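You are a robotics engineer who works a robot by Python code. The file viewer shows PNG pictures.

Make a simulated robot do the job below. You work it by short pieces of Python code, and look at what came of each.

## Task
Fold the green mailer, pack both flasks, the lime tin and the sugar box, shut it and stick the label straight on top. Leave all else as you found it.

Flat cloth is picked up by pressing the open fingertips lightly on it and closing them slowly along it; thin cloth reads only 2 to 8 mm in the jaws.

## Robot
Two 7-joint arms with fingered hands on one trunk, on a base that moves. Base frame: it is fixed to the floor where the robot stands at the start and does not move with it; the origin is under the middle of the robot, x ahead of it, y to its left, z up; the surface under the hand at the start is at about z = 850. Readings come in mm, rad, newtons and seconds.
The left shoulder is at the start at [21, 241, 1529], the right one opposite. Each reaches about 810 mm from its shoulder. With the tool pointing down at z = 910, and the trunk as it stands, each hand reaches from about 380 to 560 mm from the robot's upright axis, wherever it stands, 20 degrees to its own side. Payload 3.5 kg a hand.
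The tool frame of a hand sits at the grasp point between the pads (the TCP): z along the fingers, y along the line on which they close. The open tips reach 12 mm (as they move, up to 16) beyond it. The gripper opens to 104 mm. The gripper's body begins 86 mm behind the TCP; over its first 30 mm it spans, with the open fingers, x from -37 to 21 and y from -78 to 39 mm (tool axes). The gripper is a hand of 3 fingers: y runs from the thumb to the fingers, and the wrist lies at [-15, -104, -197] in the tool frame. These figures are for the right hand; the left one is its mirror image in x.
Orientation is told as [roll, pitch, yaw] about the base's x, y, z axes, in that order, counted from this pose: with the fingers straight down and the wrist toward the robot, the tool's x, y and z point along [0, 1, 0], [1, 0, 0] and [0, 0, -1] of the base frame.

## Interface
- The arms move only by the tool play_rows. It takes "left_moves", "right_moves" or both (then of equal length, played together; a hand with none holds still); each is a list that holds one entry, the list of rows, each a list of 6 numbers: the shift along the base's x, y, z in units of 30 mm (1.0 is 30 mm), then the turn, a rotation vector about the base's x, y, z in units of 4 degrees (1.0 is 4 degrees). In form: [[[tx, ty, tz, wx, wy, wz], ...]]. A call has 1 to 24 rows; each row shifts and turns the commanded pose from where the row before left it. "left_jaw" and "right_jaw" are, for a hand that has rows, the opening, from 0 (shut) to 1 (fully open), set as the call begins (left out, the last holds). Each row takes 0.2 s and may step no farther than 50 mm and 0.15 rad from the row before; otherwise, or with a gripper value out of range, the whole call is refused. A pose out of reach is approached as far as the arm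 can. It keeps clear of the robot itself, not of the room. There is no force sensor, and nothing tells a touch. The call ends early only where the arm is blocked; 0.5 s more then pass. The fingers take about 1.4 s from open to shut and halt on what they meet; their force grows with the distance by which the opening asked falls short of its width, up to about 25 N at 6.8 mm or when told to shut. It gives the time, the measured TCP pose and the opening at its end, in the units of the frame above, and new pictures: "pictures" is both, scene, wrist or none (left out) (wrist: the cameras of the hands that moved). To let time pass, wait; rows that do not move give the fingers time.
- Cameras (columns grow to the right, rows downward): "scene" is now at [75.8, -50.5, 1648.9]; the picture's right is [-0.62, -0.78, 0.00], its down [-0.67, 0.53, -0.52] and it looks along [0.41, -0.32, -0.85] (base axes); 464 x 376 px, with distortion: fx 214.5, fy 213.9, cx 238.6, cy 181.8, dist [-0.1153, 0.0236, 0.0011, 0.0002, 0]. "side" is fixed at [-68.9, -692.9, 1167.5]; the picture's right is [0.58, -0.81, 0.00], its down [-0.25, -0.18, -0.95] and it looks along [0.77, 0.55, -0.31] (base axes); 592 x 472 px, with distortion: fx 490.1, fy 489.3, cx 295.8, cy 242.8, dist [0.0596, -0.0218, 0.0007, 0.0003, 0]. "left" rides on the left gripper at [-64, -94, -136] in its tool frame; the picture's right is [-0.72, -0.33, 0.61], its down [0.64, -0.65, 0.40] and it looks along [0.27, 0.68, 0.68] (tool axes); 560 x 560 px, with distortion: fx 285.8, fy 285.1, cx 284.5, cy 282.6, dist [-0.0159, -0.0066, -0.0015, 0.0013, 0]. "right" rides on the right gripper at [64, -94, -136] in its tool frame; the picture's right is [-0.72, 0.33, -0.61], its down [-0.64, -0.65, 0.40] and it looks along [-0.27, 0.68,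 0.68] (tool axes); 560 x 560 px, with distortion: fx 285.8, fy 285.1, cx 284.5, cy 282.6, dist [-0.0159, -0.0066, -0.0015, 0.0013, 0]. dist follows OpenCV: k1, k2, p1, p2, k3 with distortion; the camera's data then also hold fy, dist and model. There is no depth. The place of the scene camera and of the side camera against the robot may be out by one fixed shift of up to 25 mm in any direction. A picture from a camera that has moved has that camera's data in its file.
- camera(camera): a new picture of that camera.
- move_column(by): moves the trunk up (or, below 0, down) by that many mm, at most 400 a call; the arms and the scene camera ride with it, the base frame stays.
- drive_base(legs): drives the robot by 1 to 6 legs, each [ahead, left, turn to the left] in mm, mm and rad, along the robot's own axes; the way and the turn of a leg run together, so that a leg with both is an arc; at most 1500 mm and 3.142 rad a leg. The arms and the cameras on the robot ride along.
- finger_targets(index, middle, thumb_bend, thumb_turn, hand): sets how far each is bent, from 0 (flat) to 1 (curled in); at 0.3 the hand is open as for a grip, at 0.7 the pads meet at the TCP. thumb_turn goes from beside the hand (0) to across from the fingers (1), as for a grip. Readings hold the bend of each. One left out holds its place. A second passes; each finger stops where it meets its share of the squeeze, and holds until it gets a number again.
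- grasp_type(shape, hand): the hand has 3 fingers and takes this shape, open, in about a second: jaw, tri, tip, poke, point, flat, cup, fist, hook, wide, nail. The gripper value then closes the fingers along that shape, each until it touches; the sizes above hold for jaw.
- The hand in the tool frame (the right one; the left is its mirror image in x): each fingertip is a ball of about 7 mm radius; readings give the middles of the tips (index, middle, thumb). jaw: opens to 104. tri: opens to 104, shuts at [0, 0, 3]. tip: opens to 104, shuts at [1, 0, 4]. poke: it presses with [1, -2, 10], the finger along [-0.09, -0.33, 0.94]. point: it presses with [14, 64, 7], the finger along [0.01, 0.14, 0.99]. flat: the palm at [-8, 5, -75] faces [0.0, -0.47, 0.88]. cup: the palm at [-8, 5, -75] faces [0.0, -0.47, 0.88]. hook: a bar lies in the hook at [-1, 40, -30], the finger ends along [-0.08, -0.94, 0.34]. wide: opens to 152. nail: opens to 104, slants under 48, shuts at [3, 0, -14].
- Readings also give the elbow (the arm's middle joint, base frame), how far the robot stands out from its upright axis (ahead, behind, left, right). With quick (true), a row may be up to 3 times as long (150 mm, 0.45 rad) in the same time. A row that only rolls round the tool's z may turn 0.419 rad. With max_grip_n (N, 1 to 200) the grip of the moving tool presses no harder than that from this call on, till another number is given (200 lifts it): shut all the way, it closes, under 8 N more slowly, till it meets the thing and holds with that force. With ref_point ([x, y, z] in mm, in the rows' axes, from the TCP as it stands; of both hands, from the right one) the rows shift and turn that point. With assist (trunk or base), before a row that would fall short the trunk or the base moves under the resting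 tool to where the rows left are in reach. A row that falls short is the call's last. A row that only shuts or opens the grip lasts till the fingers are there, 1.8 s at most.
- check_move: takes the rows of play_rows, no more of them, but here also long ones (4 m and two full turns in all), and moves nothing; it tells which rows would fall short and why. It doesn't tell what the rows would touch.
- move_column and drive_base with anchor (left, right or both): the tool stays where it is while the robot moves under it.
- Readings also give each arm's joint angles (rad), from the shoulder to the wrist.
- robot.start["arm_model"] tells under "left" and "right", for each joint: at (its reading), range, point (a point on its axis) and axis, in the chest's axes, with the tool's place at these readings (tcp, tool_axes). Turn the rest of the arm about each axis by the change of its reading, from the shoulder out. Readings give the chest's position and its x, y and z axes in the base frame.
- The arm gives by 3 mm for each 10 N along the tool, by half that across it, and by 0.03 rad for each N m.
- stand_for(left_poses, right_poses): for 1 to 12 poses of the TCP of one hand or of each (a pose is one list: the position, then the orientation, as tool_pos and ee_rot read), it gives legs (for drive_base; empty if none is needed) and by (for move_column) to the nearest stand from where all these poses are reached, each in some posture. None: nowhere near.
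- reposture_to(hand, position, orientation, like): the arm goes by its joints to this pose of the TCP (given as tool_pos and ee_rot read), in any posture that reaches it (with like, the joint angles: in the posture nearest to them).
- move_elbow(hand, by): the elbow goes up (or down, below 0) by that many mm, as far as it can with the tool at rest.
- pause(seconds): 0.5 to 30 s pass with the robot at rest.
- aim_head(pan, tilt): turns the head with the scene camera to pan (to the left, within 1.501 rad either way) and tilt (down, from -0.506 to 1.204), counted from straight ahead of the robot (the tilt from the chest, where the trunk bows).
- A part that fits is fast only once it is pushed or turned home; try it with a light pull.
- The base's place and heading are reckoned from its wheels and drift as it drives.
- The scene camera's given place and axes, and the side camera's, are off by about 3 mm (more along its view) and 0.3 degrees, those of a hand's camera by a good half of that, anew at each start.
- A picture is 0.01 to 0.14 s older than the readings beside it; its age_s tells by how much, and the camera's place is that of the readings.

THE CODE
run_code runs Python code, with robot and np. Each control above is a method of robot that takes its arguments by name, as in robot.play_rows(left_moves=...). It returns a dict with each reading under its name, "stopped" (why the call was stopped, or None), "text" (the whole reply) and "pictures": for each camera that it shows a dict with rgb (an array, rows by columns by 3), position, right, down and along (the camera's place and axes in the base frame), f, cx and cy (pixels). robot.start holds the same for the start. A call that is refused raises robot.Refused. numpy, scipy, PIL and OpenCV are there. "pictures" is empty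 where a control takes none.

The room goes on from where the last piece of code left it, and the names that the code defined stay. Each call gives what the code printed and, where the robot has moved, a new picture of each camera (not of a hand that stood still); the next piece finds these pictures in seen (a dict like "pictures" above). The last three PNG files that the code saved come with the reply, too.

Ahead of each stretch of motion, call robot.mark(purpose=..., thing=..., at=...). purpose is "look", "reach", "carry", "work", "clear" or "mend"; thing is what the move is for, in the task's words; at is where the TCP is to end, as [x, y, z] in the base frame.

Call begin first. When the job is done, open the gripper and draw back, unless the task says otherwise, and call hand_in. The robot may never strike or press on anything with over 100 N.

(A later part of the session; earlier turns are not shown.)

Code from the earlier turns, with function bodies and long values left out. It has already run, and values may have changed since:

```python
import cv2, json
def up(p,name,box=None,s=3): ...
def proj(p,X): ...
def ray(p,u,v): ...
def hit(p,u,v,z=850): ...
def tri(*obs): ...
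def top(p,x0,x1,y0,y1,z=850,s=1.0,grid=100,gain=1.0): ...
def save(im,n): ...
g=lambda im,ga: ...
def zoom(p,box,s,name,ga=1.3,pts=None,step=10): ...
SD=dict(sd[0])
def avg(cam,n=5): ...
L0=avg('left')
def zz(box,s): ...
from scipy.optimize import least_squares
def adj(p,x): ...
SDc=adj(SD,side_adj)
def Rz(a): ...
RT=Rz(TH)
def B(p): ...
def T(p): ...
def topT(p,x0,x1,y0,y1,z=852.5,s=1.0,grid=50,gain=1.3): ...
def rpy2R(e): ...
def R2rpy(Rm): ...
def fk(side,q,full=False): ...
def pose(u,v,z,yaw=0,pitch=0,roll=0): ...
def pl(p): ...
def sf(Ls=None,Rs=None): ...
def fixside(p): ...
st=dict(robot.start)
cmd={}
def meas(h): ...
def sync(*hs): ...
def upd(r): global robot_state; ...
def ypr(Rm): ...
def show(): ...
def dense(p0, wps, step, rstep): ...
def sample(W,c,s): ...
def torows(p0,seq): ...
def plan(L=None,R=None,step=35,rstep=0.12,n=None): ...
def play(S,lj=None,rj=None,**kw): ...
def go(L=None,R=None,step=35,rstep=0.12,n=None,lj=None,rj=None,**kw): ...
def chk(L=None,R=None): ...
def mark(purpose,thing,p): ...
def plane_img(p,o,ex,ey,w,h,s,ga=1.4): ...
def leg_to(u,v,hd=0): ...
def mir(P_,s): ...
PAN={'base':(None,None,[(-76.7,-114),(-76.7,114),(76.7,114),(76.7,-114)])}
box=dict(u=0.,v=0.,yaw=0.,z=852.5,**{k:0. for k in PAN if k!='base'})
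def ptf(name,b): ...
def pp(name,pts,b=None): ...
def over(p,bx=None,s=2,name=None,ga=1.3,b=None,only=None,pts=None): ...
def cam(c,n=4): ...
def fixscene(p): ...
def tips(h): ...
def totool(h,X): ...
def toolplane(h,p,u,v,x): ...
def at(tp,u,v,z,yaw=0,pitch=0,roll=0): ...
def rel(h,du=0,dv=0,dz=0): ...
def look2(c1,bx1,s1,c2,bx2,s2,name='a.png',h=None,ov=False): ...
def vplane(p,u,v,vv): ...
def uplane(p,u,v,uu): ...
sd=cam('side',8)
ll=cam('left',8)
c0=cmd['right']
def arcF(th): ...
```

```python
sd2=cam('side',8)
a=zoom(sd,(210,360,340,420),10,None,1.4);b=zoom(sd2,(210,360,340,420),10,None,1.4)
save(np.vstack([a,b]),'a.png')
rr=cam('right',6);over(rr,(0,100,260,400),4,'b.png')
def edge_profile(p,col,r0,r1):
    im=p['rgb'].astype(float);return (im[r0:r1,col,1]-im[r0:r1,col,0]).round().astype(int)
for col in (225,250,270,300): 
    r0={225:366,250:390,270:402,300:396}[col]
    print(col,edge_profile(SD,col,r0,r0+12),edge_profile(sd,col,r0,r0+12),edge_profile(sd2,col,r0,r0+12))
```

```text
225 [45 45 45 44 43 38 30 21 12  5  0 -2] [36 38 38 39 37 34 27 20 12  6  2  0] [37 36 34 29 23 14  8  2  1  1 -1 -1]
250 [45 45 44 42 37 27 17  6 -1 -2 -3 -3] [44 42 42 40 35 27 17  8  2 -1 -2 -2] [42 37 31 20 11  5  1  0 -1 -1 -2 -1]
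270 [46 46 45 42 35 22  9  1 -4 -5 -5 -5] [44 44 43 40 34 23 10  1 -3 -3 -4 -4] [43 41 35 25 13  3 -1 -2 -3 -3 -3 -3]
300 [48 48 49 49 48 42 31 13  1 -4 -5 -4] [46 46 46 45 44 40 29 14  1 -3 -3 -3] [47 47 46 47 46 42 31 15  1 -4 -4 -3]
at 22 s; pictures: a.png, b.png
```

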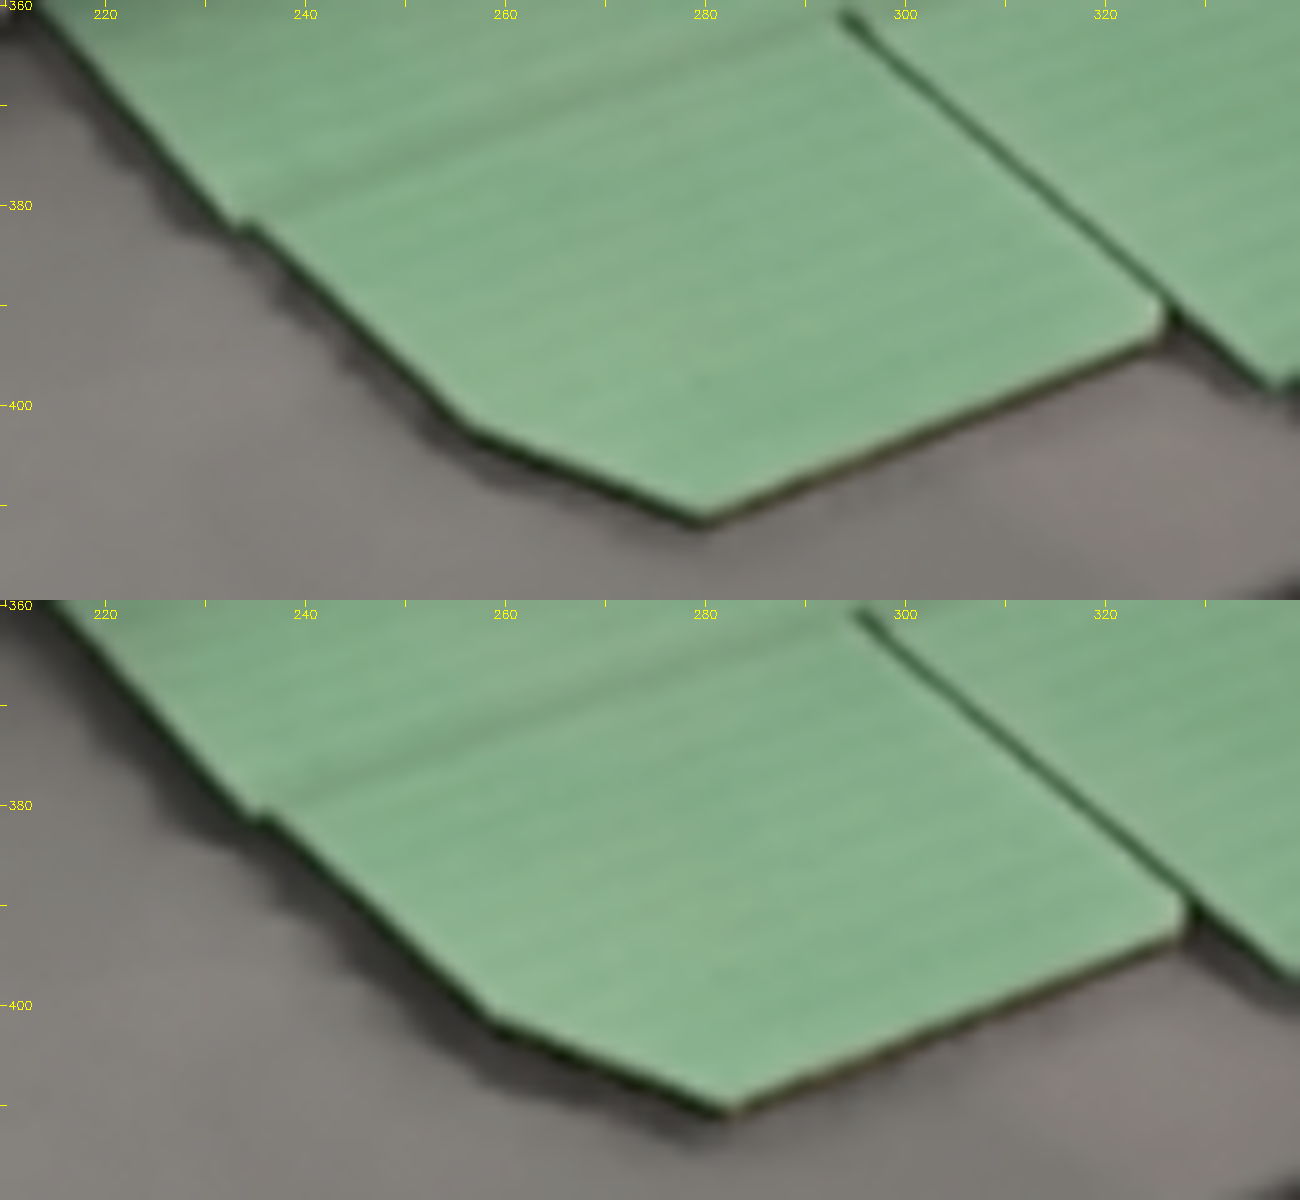

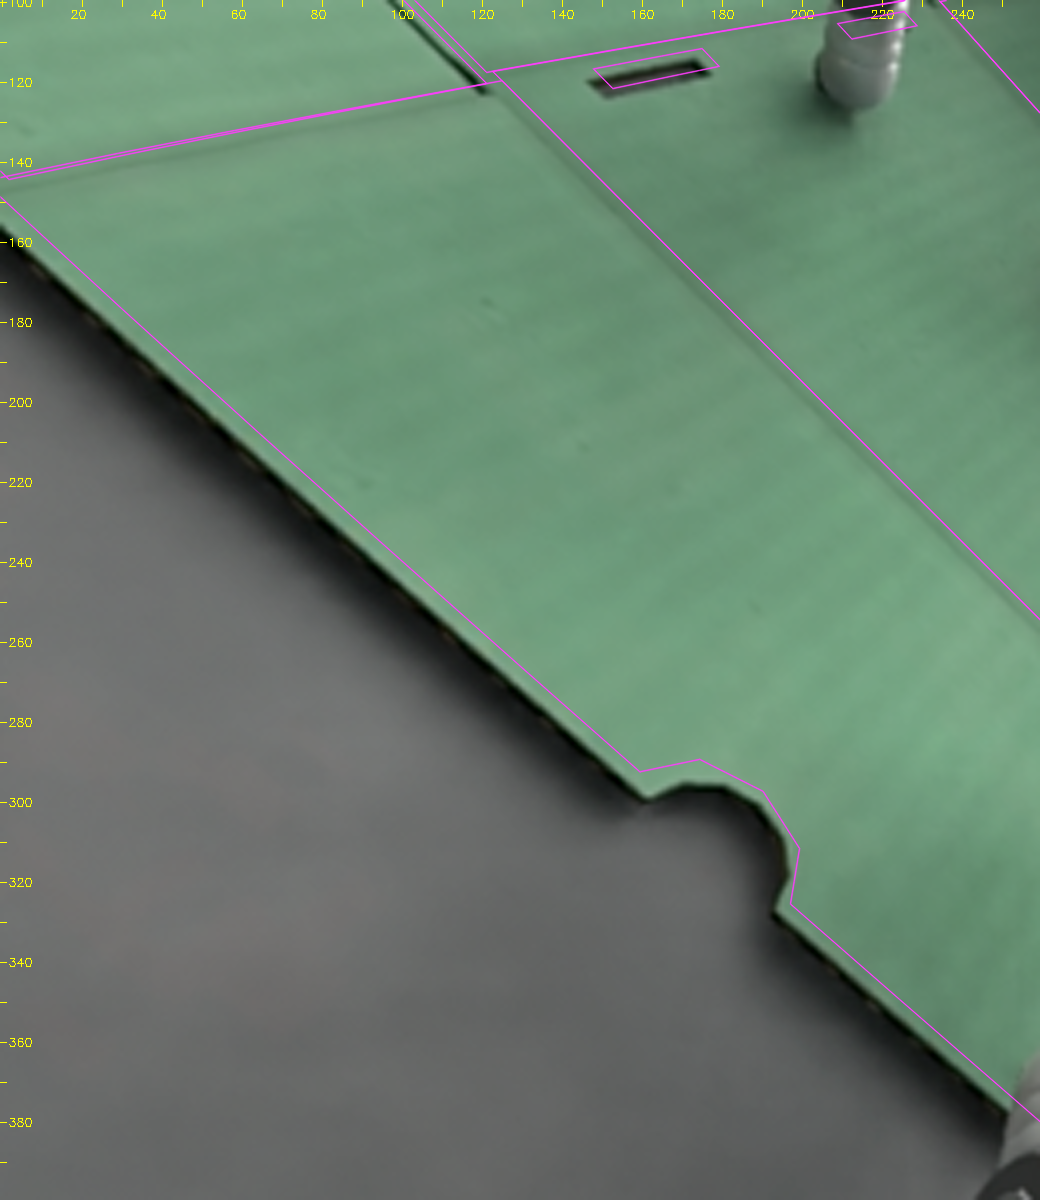

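```python
THN=np.array([0.8,-30.2,-15.4])
y=12
W1=[at(THN,-174,-20,872,9,-4),at(THN,-175,27,866,y,-4)]
W2=[at(THN,-173,27,857.3,y,-4),at(THN,-164.5,27,857.6,y,-4),at(THN,-163.8,27,861,y,-8),at(THN,-163.2,27,865,y,-13),at(THN,-162.3,27,870,y,-18),at(THN,-160.5,27,878,y,-18)]
chk(R=W1+W2)
mark('work','green mailer front wall',W2[-1])
S=plan(R=W1,step=25);c_=cmd['right'];cmd['right']=W1[-1];S2_=plan(R=W2,step=3,rstep=0.06);cmd['right']=c_
seq=S['right']+S2_['right'];print(len(seq))
lft=[rel('left',0,0,-min(1.5,0.4*(i+1))) for i in range(len(seq))]
play({'right':seq,'left':lft});show()
look2('right',(150,200,350,430),4,'side',(150,250,295,410),6,h='right',name='a.png')
```

```text
every row is in reach
right fingertips at the last pose, as now bent (base frame): [[388.0, -258.0, 894.0], [347.0, -261.0, 916.0], [333.0, -248.0, 877.0]]
20
left T [ 17.5  61.  864.1] ypr [-70.   -0.3  -0.1] err [ 2.5 -1.   4.1] 0.3 w 58.8 jaw [0.47, 0.46, 0.5, 1.0] 
    tips [[25.5, 24.1, 860.6], [41.0, 28.6, 861.3], [4.9, 96.0, 862.8]] elbow [-221.  341. 1095.] q [0.822, 0.365, -1.035, 1.302, 1.154, -0.944, -0.588]
right T [-127.3   32.8  871.5] ypr [ 12.1 -17.8   0.2] err [ 0.3 -0.4 -1.2] 0.4 w 44.4 nail [0.62, 0.93, 0.4, 1.0] 
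    tips [[-104.9, 39.0, 893.1], [-142.2, 20.0, 914.4], [-159.8, 27.1, 876.5]] elbow [-428. -251.  997.] q [0.038, 0.169, -1.0, 1.946, -0.639, -1.126, 0.894]
t 26.1 chest [-454.    15.5 1298.9] out [536.0, 240.0, 402.0, 335.0]
at 26 s; pictures: scene, right, side, a.png
```

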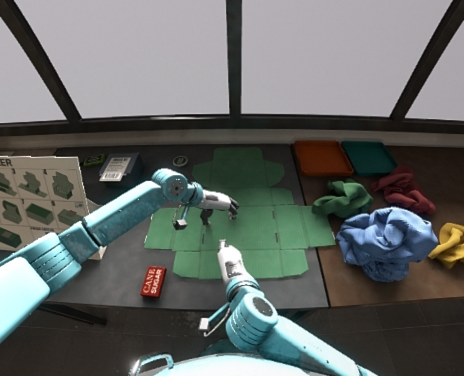

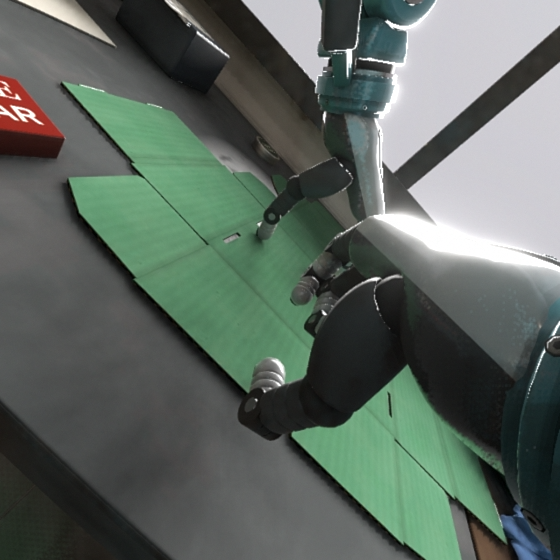

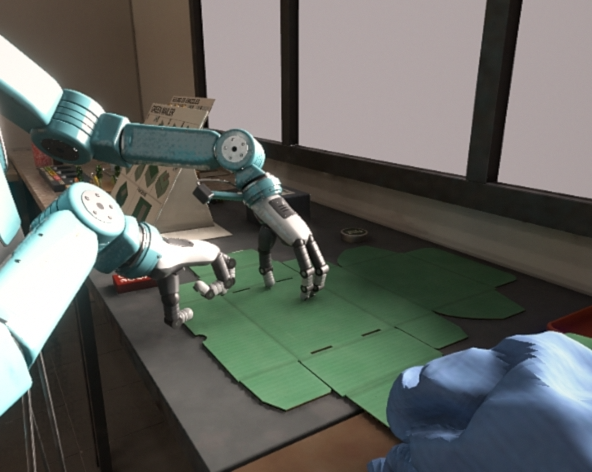

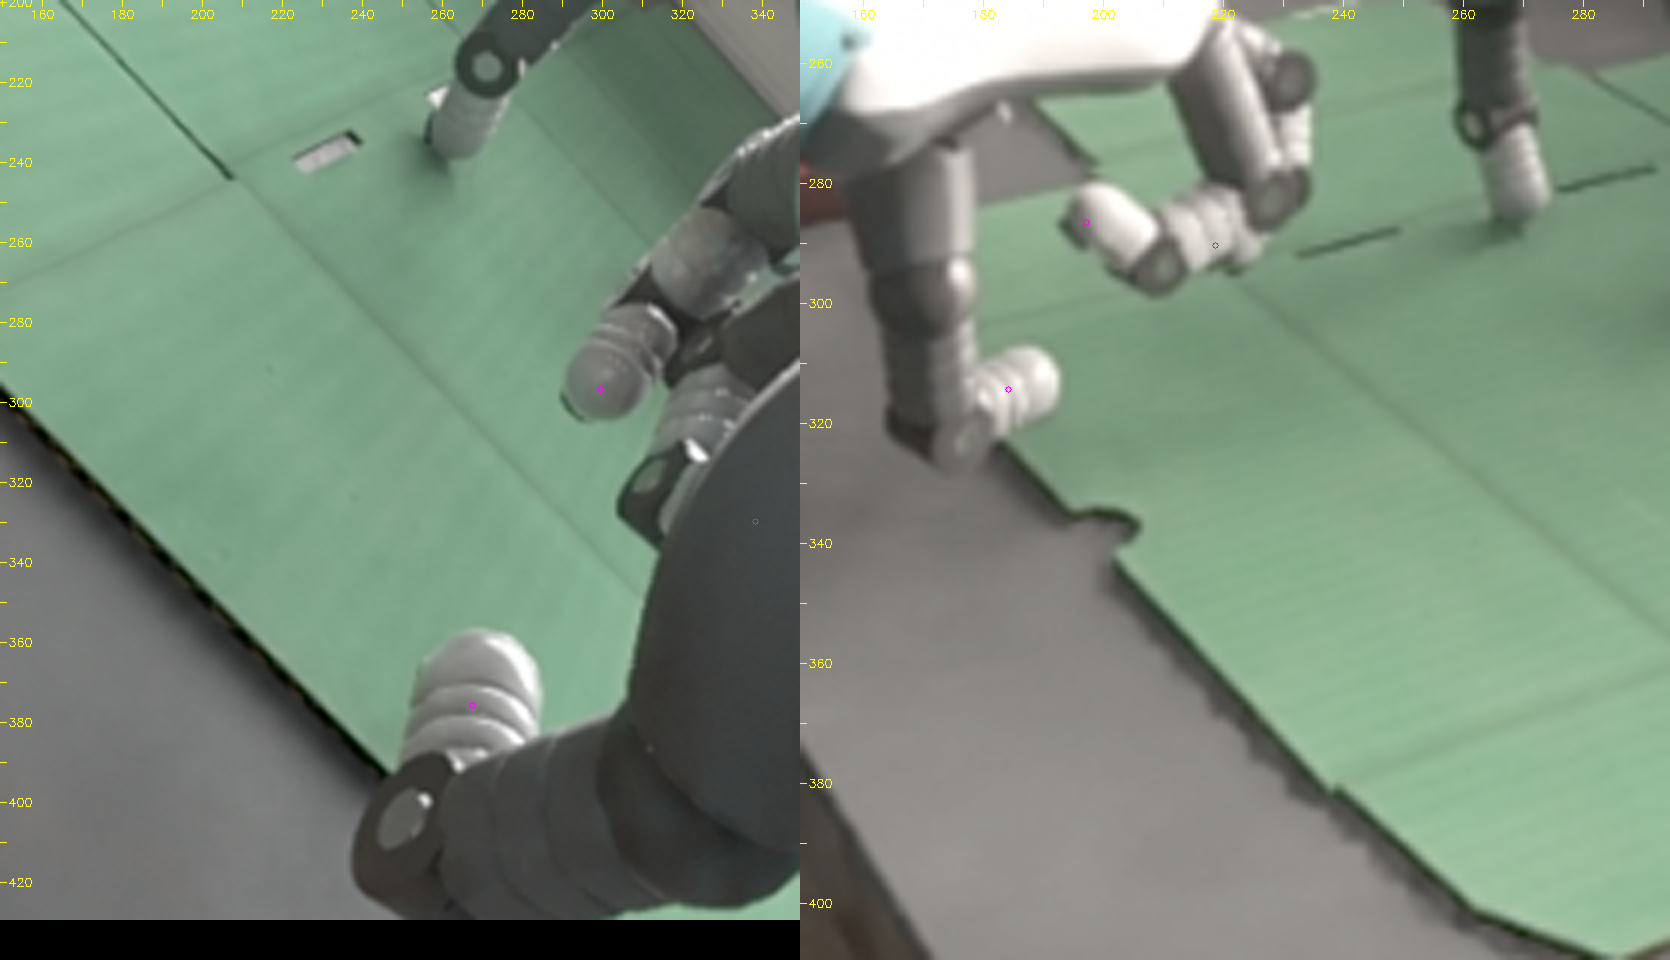

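```python
a=zoom(L0,(320,265,385,345),10,None);b=zoom(SD,(105,255,175,300),12,None)
save(np.hstack([a,np.pad(b,((0,800-540),(0,0),(0,0)))]),'a.png')
sc=cam('scene',6)
save(topT(sc,-260,440,-560,700,852.5,1.2),'b.png')
```

```text
at 26 s; pictures: a.png, b.png
```

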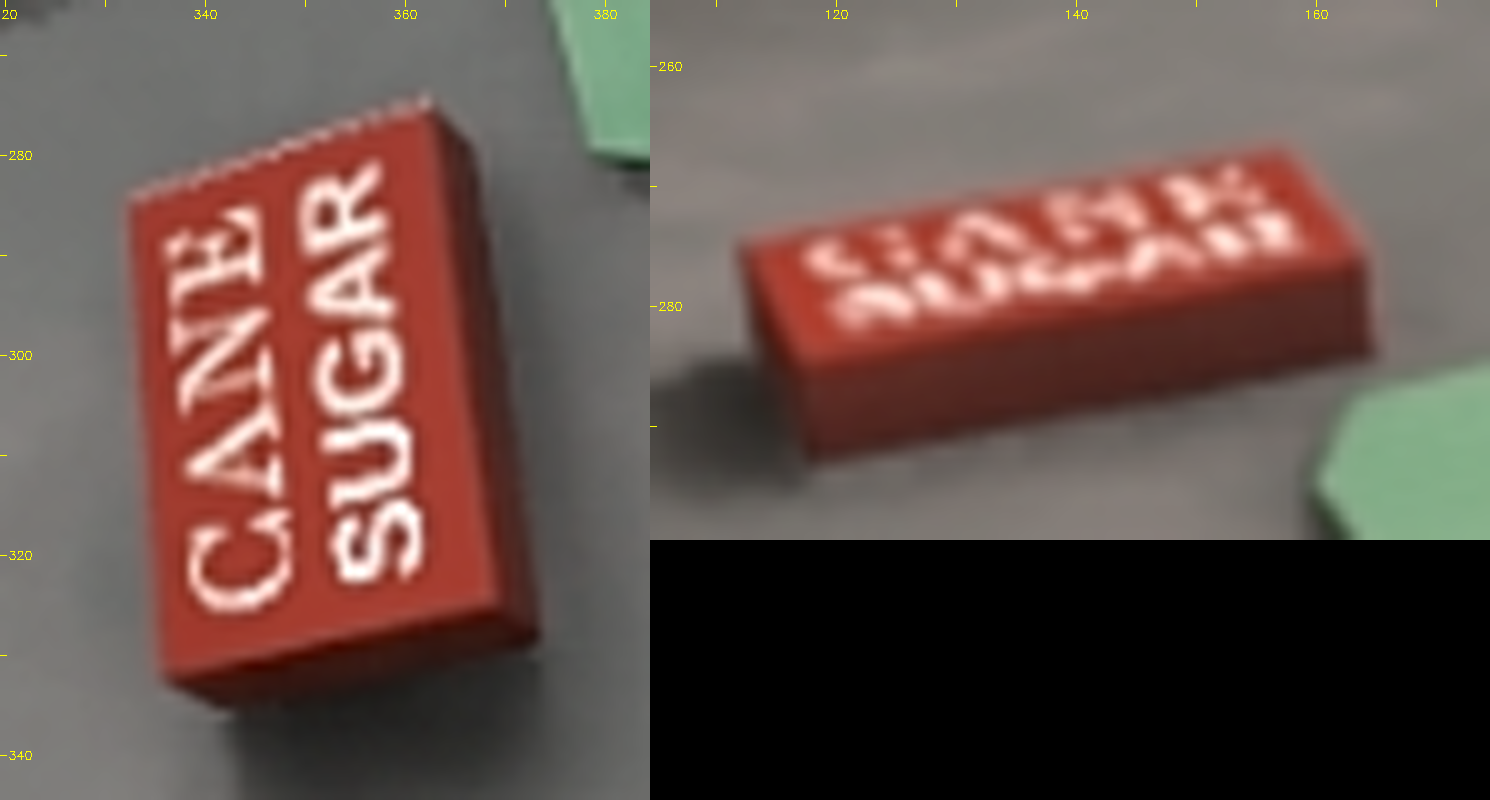

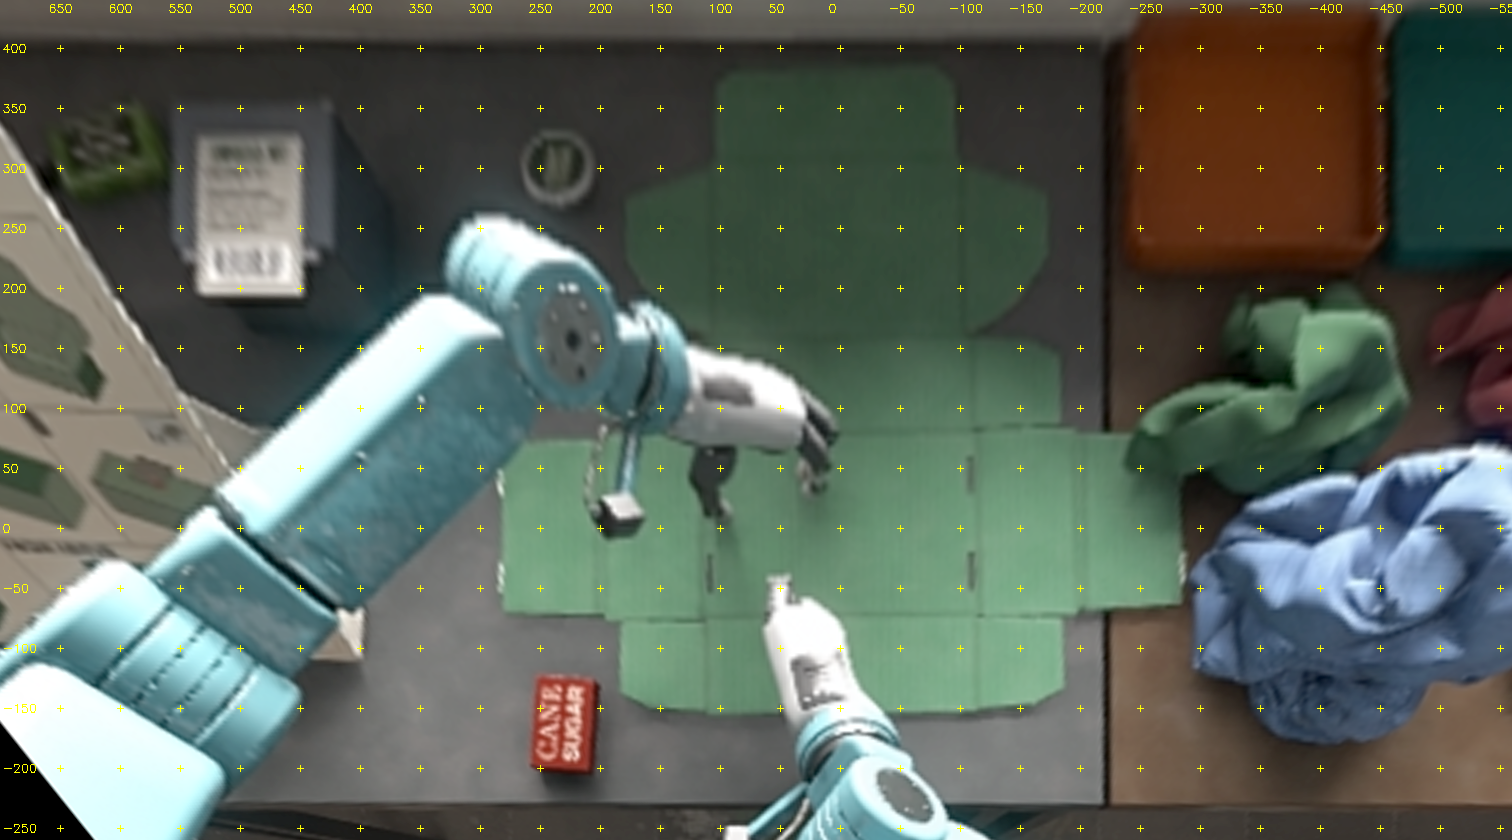

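```python
l=zz((320,265),10);s=zz((105,255),12)
Q=[]
for a,b in(((127,200),(633,148)),((430,100),(717,250)),((497,598),(155,365)),((163,678),(87,243))):
    X,e=tri((L0,*l(*a)),(SDc,*s(*b)));Q.append(T(X));print(T(X).round(1),e)
Q=np.array(Q);SUG=Q.mean(0);d=(Q[0]+Q[1]-Q[2]-Q[3])/2;print(SUG,np.degrees(np.arctan2(d[1],d[0])),np.linalg.norm(d),np.linalg.norm((Q[0]+Q[3]-Q[1]-Q[2])/2))
chk(L=[pose(-163,226,900,-93),pose(-163,226,866,-93),pose(-170,410,880,-90)])
for y in (20,35,50):
    print(y);chk(R=[at(THN,-275,-45,870,y,0),at(THN,-275,-45,838,y,0),at(THN,-243,-45,838,y,0)])
```

```text
[-126.2  248.9  865. ] [0.6, 0.6]
[-129.8  201.1  866.2] [0.4, 0.4]
[-201.9  206.9  863.7] [0.5, 0.5]
[-199.5  254.1  864.3] [0.4, 0.4]
[-164.36627532  227.73096594  864.80200679] -4.310735674421695 72.90987002339678 47.63550507527414
every row is in reach
left fingertips at the last pose, as now bent (base frame): [[447.0, 79.0, 875.0], [462.0, 72.0, 876.0], [480.0, 145.0, 877.0]]
20
right hand would fall short: row 2, 3 (row 2: the arm would meet the robot's body; short by 29.0 mm and 0.07 rad; another posture of the arm reaches the last pose; with assist the robot looks for a place from which the rows are in reach)
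right fingertips at the last pose, as now bent (base frame): [[288.0, -286.0, 836.0], [256.0, -295.0, 869.0], [229.0, -284.0, 837.0]]
35
right hand would fall short: row 3, 4 (row 3: the arm would meet the robot's body; short by 10.0 mm and 0.035 rad; another posture of the arm reaches the last pose; with assist the robot looks for a place from which the rows are in reach)
right fingertips at the last pose, as now bent (base frame): [[286.0, -271.0, 836.0], [258.0, -288.0, 869.0], [229.0, -284.0, 837.0]]
50
every row is in reach
right fingertips at the last pose, as now bent (base frame): [[281.0, -256.0, 836.0], [258.0, -280.0, 869.0], [229.0, -284.0, 837.0]]
at 26 s; pictures: scene, side
```

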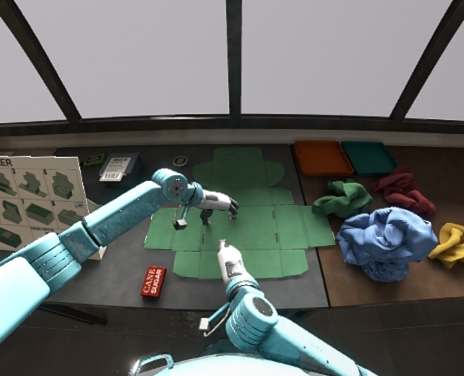

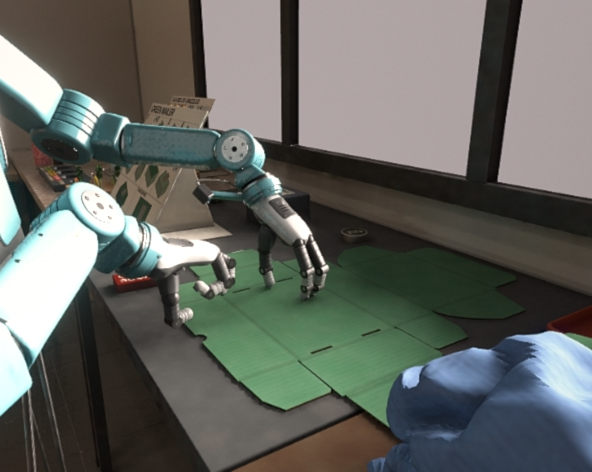

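```python
def chk2(L=None,R=None):
    a={}
    S=plan(L,R,45,0.14)
    for h,seq in S.items():
        k=-(-len(seq)//24);sq=seq[::-1][::k][::-1]
        a[h+'_moves']=[torows(cmd[h],sq)]
    t=robot.check_move(**a)['text'];return ' | '.join(l for l in t.split('\n') if 'fingertips' not in l)[:210]
for y,p in ((15,0),(25,0),(25,-10),(35,-10),(35,-20),(45,-20),(45,-30),(55,-30)):
    print(y,p,chk2(R=[at(THN,-252,-95,875,y,p),at(THN,-250,-95,838,y,p)]))
```

```text
15 0 every row is in reach
25 0 every row is in reach
25 -10 every row is in reach
35 -10 every row is in reach
35 -20 every row is in reach
45 -20 every row is in reach
45 -30 every row is in reach
55 -30 every row is in reach
at 26 s; pictures: scene, side
```

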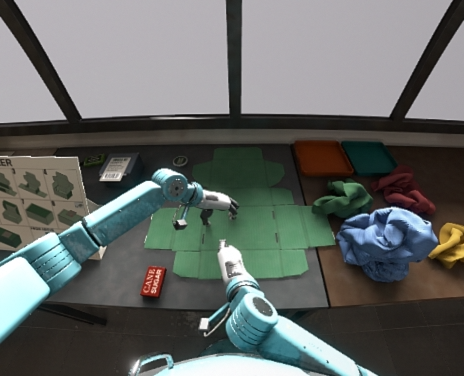

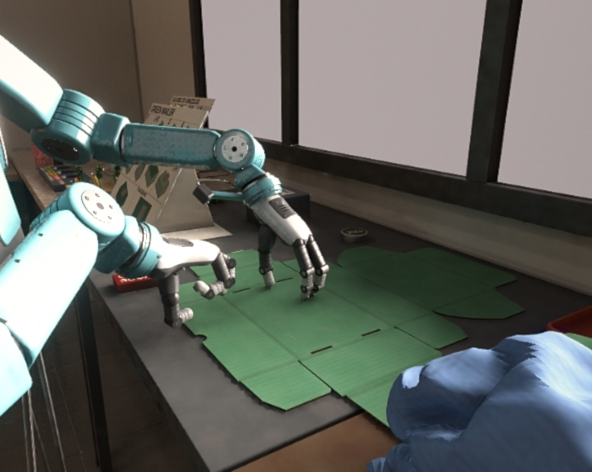

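```python
W=[at(THN,-200,-35,885,25,-25),at(THN,-249,-85,874,35,-30),at(THN,-245,-88,838,35,-30)]
WL=[pose(10,70,890,-72),pose(-150,220,895,-93),pose(-164.4,227.7,882,-94.3)]
print(chk2(L=WL,R=W))
mark('reach','sugar box',pose(-164.4,227.7,863.5,-94.3))
go(L=WL,R=W,step=28,lj=0.66);show()
look2('left',(150,150,460,500),3,'side',(60,230,320,420),3,name='a.png',ov=True)
print(proj(cam('left',1),B([SUG])))
```

```text
every row is in reach
left T [-163.2  228.6  881.3] ypr [-94.3   0.    0.2] err [ 1.2  0.9 -0.7] 0.2 w 66.1 jaw [0.44, 0.44, 0.46, 0.99] 
    tips [[-172.2, 187.7, 876.9], [-155.9, 187.1, 877.9], [-160.2, 269.9, 878.5]] elbow [-346.  508. 1153.] q [0.49, 1.059, -0.948, 1.958, 1.527, -0.981, -1.079]
right T [-215.5  -71.5  837.9] ypr [ 34.9 -29.9   0. ] err [ 1.3 -2.3 -1.9] 0.1 w 44.4 nail [0.62, 0.93, 0.4, 1.0] 
    tips [[-201.4, -60.0, 863.9], [-231.5, -94.0, 876.3], [-243.5, -89.5, 835.8]] elbow [-508. -403. 1063.] q [-0.307, 0.712, -0.84, 2.053, -1.07, -0.37, 1.342]
t 28.5 chest [-454.3   15.3 1299.1] out [386.0, 240.0, 567.0, 496.0]
[[311.95142188 347.19880944]]
at 29 s; pictures: scene, right, left, side, a.png
```

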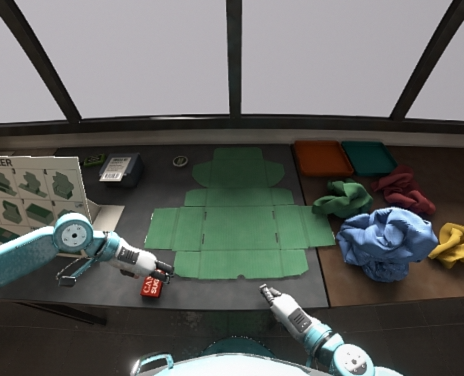

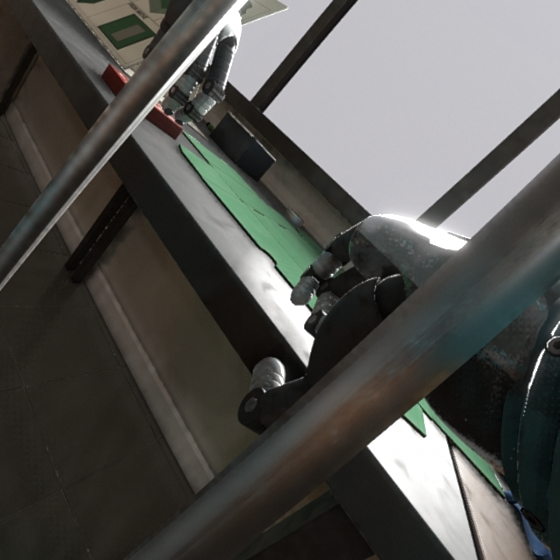

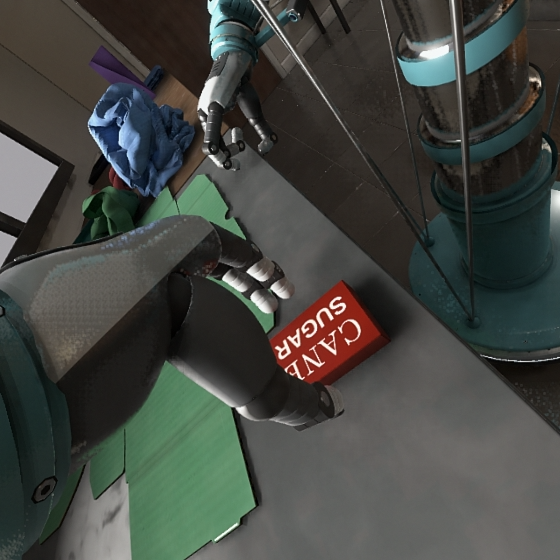

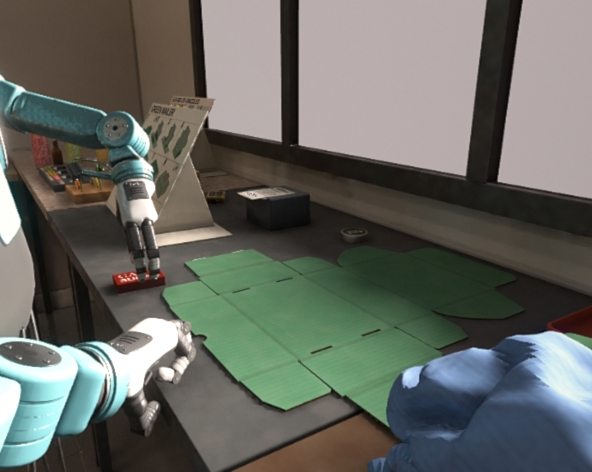

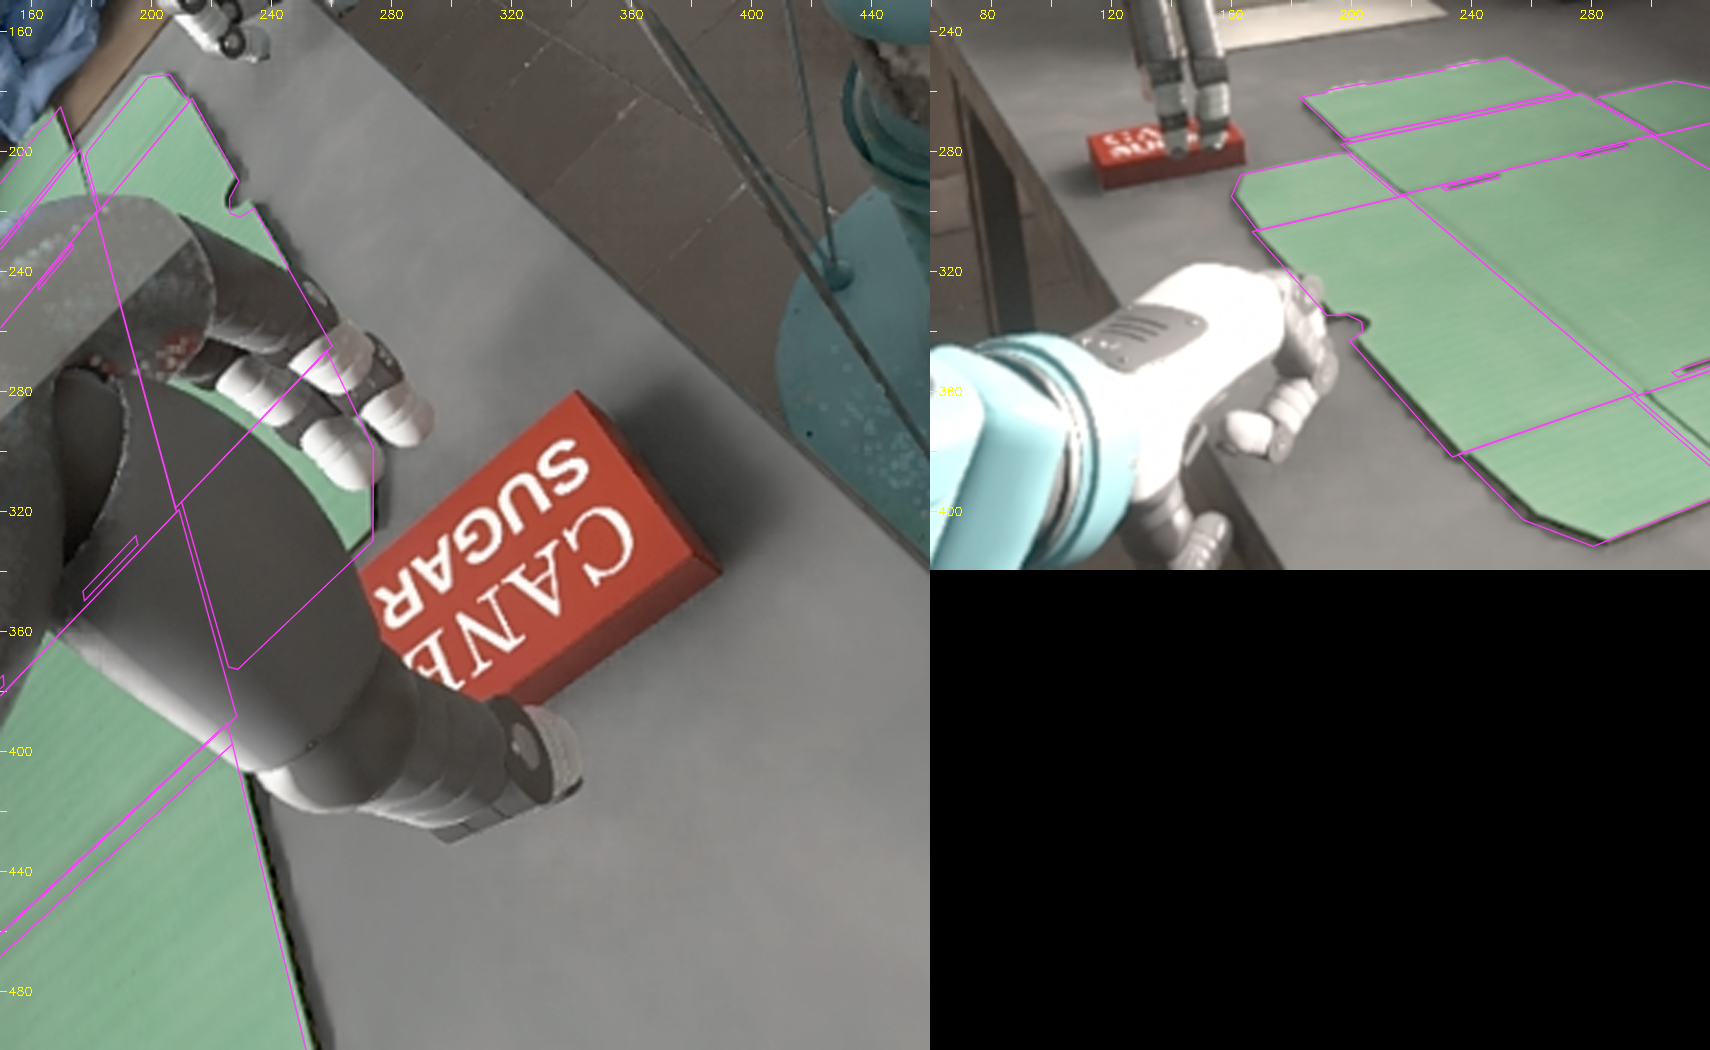

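```python
def jaw(h,val,n=1,**kw):
    S={h:[cmd[h]]*n}
    return play(S,**({'lj':val} if h=='left' else {'rj':val}),**kw)
go(L=pose(-164.4,227.7,863.8,-94.3),step=9)
jaw('left',0.0,max_grip_n=10);show()
w=st['left_width']
if 40<w<54:
    mark('carry','sugar box',pose(-168,410,864,-90))
    go(L=[pose(-164.4,232,880,-94),pose(-168,400,884,-90),pose(-168,410,874,-90)],step=28)
    show()
```

```text
left T [-164.9  227.1  864. ] ypr [-94.2   0.    0. ] err [-0.5 -0.6  0.2] 0.1 w 43.3 jaw [0.54, 0.53, 0.53, 1.0] 
    tips [[-173.8, 199.8, 859.7], [-156.4, 197.4, 860.2], [-163.1, 256.5, 861.2]] elbow [-345.  502. 1142.] q [0.471, 1.031, -0.962, 1.913, 1.511, -0.96, -1.11]
right T [-215.2  -71.6  838.1] ypr [ 34.9 -29.9   0. ] err [ 1.6 -2.4 -1.7] 0.2 w 44.4 nail [0.62, 0.93, 0.4, 1.0] 
    tips [[-201.1, -60.1, 864.1], [-231.3, -94.0, 876.5], [-243.3, -89.6, 836.1]] elbow [-508. -403. 1063.] q [-0.307, 0.714, -0.841, 2.054, -1.066, -0.374, 1.339]
t 31.1 chest [-454.2   15.3 1299.1] out [385.0, 240.0, 562.0, 496.0]
left T [-166.7  410.9  875.7] ypr [-90.1  -0.1  -0.1] err [1.3 0.9 1.7] 0.1 w 42.8 jaw [0.54, 0.54, 0.54, 1.0] 
    tips [[-173.7, 383.0, 871.4], [-156.3, 382.5, 871.7], [-167.1, 440.3, 872.9]] elbow [-390.  547. 1216.] q [0.3, 1.34, -0.784, 1.609, 2.046, -1.028, -1.731]
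right T [-215.3  -71.6  838.1] ypr [ 34.9 -29.9   0. ] err [ 1.5 -2.3 -1.7] 0.2 w 44.4 nail [0.62, 0.93, 0.4, 1.0] 
    tips [[-201.2, -60.0, 864.1], [-231.3, -93.9, 876.5], [-243.3, -89.5, 836.1]] elbow [-508. -403. 1063.] q [-0.307, 0.714, -0.841, 2.054, -1.066, -0.374, 1.339]
t 33.2 chest [-454.1   15.3 1299.1] out [366.0, 240.0, 594.0, 496.0]
at 33 s; pictures: scene, left, side
```

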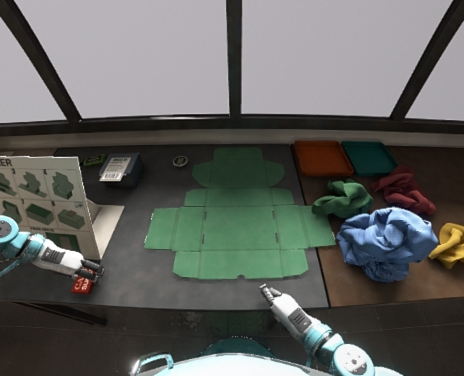

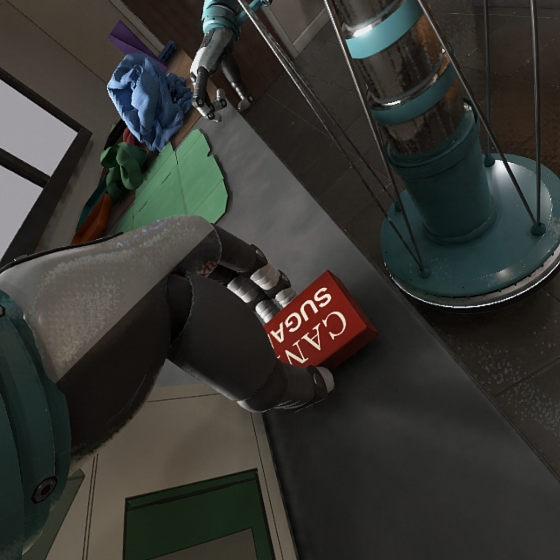

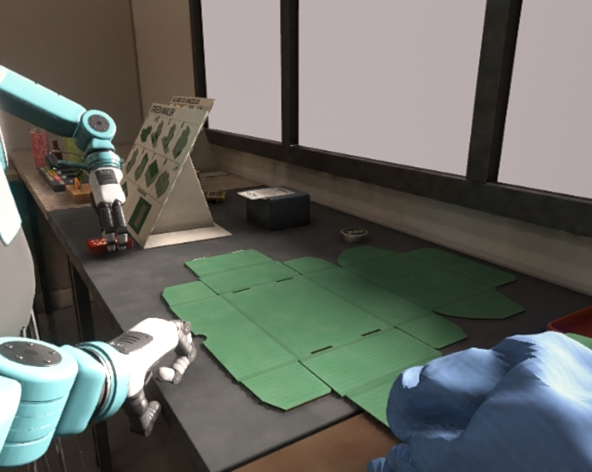

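```python
go(L=pose(-168,410,863.8,-90),step=6)
mark('clear','sugar box',pose(-168,410,895,-90))
jaw('left',0.64)
SUG2=np.array([-168,410])
mark('reach','green mailer base',pose(12,48,863,-70))
go(L=[pose(-168,408,892,-90),pose(-140,300,900,-85),pose(12,52,885,-70),pose(12,48,872,-70)],step=35)
go(L=pose(12,48,863,-70),step=5);show()
def fit(obs,free,b=None,verbose=True):
    b=dict(b or box)
    def f(x):
        b.update(zip(free,x));return np.concatenate([proj(p,B(pp(k,q,b)))[0]-np.array(uv) for p,k,q,uv in obs]+[(x-x0)*0.01])
    x0=np.array([b[k] for k in free],float);r=least_squares(f,x0);e=f(r.x)
    if verbose: print({k:round(b[k],1) for k in free},'res',e[:-len(free)].round(1).tolist())
    return b
def green(p):
    im=cv2.GaussianBlur(p['rgb'].astype(np.float32),(0,0),0.7);return (im[...,1]-0.5*(im[...,0]+im[...,2]))/(im.sum(-1)+40)
from scipy.ndimage import map_coordinates
def efit(pics,free,panels,b=None,rng=(8,5,3),thr=0.02):
    b=dict(b or box);G=[green(p) for p in pics];x0=np.array([b[k] for k in free],float)
    E=[]
    for k in panels:
        poly=np.array(PAN[k][2],float)
        for a,c in zip(poly,np.roll(poly,-1,0)):
            Ln=np.linalg.norm(c-a)
            if Ln<12: continue
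            for f_ in (np.arange(int(Ln/8))+.5)/int(Ln/8): E.append((k,a+(c-a)*f_,(c-a)/Ln))
    ks=sorted(set(e[0] for e in E));grp={k:(np.array([e[1] for e in E if e[0]==k]),np.array([e[2] for e in E if e[0]==k])) for k in ks}
    def pts(b,d=0): return B(np.vstack([np.atleast_2d(pp(k,grp[k][0]+d*grp[k][1],b)) for k in ks]))
    for rg in rng:
        X=pts(b);X1=pts(b,1);M=[]
        for p,Gi in zip(pics,G):
            uv=proj(p,X);t=proj(p,X1)-uv;t/=np.linalg.norm(t,axis=1,keepdims=True)+1e-9;n=np.c_[-t[:,1],t[:,0]]
            s=np.arange(-rg-1,rg+1.01,.25);Q=uv[:,None]+n[:,None]*s[None,:,None]
            pr=map_coordinates(Gi,[Q[...,1],Q[...,0]],order=1,mode='nearest');d=np.abs(pr[:,8:]-pr[:,:-8]);j=d.argmax(1)
            ok=(d.max(1)>thr)&(j>0)&(j<d.shape[1]-1)&(uv>3).all(1)&(uv[:,0]<Gi.shape[1]-3)&(uv[:,1]<Gi.shape[0]-3)
            M.append((p,ok,n,uv+n*s[4:-4][j][:,None]))
        def f(x):
            b.update(zip(free,x));X=pts(b)
            return np.concatenate([((proj(p,X)-q)*n).sum(1)[ok] for p,ok,n,q in M]+[(x-x0)*0.02])
        r=least_squares(f,[b[k] for k in free],loss='cauchy',f_scale=0.8);e=f(r.x)
    print({k:round(b[k],1) for k in free},'n',[int(m[1].sum()) for m in M],'med',np.median(np.abs(e)).round(2))
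    return b
ALL=list(PAN)
sc=cam('scene');sd=cam('side');ll=cam('left')
for p in(sc,sd,ll): efit([p],['u','v','yaw'],ALL)
box=efit([sc,sd,ll],['u','v','yaw'],ALL)
```

```text
left T [ 11.4  47.8 864.9] ypr [-70.1  -0.1  -0.2] err [-0.6 -0.2  1.9] 0.2 w 67.0 jaw [0.44, 0.45, 0.44, 0.99] 
    tips [[19.7, 8.8, 861.4], [35.8, 13.8, 861.3], [-2.8, 87.1, 861.3]] elbow [-218.  334. 1097.] q [0.827, 0.344, -1.058, 1.309, 1.126, -0.939, -0.546]
right T [-215.6  -71.7  838.1] ypr [ 34.9 -29.9   0. ] err [ 1.2 -2.5 -1.7] 0.2 w 44.4 nail [0.62, 0.93, 0.4, 1.0] 
    tips [[-201.5, -60.1, 864.1], [-231.6, -94.1, 876.5], [-243.7, -89.7, 836.1]] elbow [-508. -403. 1063.] q [-0.307, 0.714, -0.841, 2.054, -1.066, -0.374, 1.339]
t 39.5 chest [-454.6   15.2 1299.1] out [532.0, 240.0, 396.0, 496.0]
{'u': np.float64(1.4), 'v': np.float64(-2.0), 'yaw': np.float64(0.7)} n [299] med 0.51
{'u': np.float64(1.9), 'v': np.float64(-0.7), 'yaw': np.float64(0.7)} n [255] med 0.51
{'u': np.float64(0.7), 'v': np.float64(-5.1), 'yaw': np.float64(0.5)} n [179] med 0.69
{'u': np.float64(1.2), 'v': np.float64(-1.0), 'yaw': np.float64(0.7)} n [294, 258, 170] med 0.75
at 40 s; pictures: scene, left, side
```

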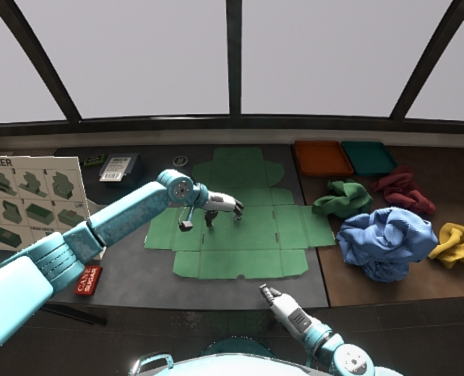

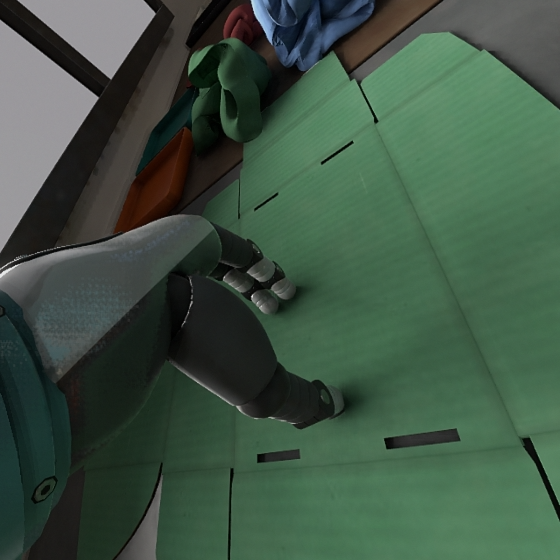

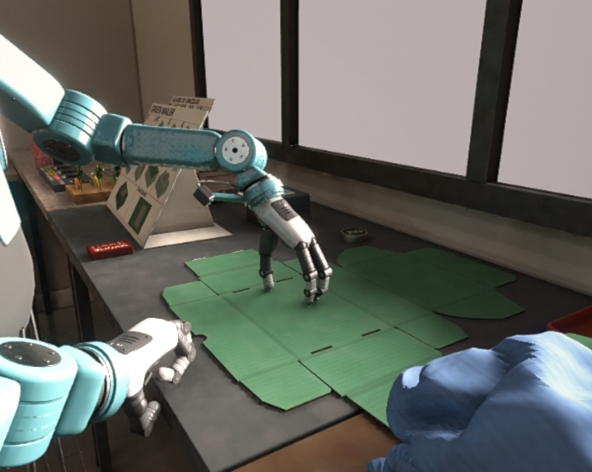

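```python
mark('work','green mailer',rel('left',-98,14,0))
go(L=[rel('left',-12,6,0),rel('left',-80,14,0)],R=rel('right',0,0,2.5),step=12);show()
b=dict(box);b['u']-=78;b['v']+=13
sc=cam('scene');sd=cam('side')
box=efit([sc,sd],['u','v','yaw'],ALL,b)
look2('scene',(130,140,350,330),4,'side',(100,220,480,472),2,name='a.png',ov=True)
```

```text
left T [-67.4  59.5 865. ] ypr [-69.7  -0.4   0.3] err [ 0.6 -2.5  2. ] 0.6 w 66.1 jaw [0.44, 0.44, 0.45, 0.99] 
    tips [[-58.9, 20.6, 861.6], [-42.8, 25.7, 861.7], [-81.4, 97.9, 862.1]] elbow [-266.  382. 1081.] q [0.67, 0.517, -1.072, 1.7, 0.948, -0.949, -0.307]
right T [-216.5  -68.4  842.8] ypr [ 34.9 -29.9  -0.1] err [0.3 0.8 0.5] 0.2 w 44.4 nail [0.62, 0.93, 0.4, 1.0] 
    tips [[-202.5, -56.8, 868.8], [-232.6, -90.7, 881.2], [-244.6, -86.4, 840.8]] elbow [-506. -405. 1065.] q [-0.302, 0.717, -0.855, 2.072, -1.044, -0.393, 1.314]
t 41.3 chest [-454.3   15.3 1299. ] out [453.0, 240.0, 441.0, 497.0]
{'u': np.float64(-78.4), 'v': np.float64(10.4), 'yaw': np.float64(0.5)} n [176, 108] med 0.67
at 41 s; pictures: scene, right, left, side, a.png
```

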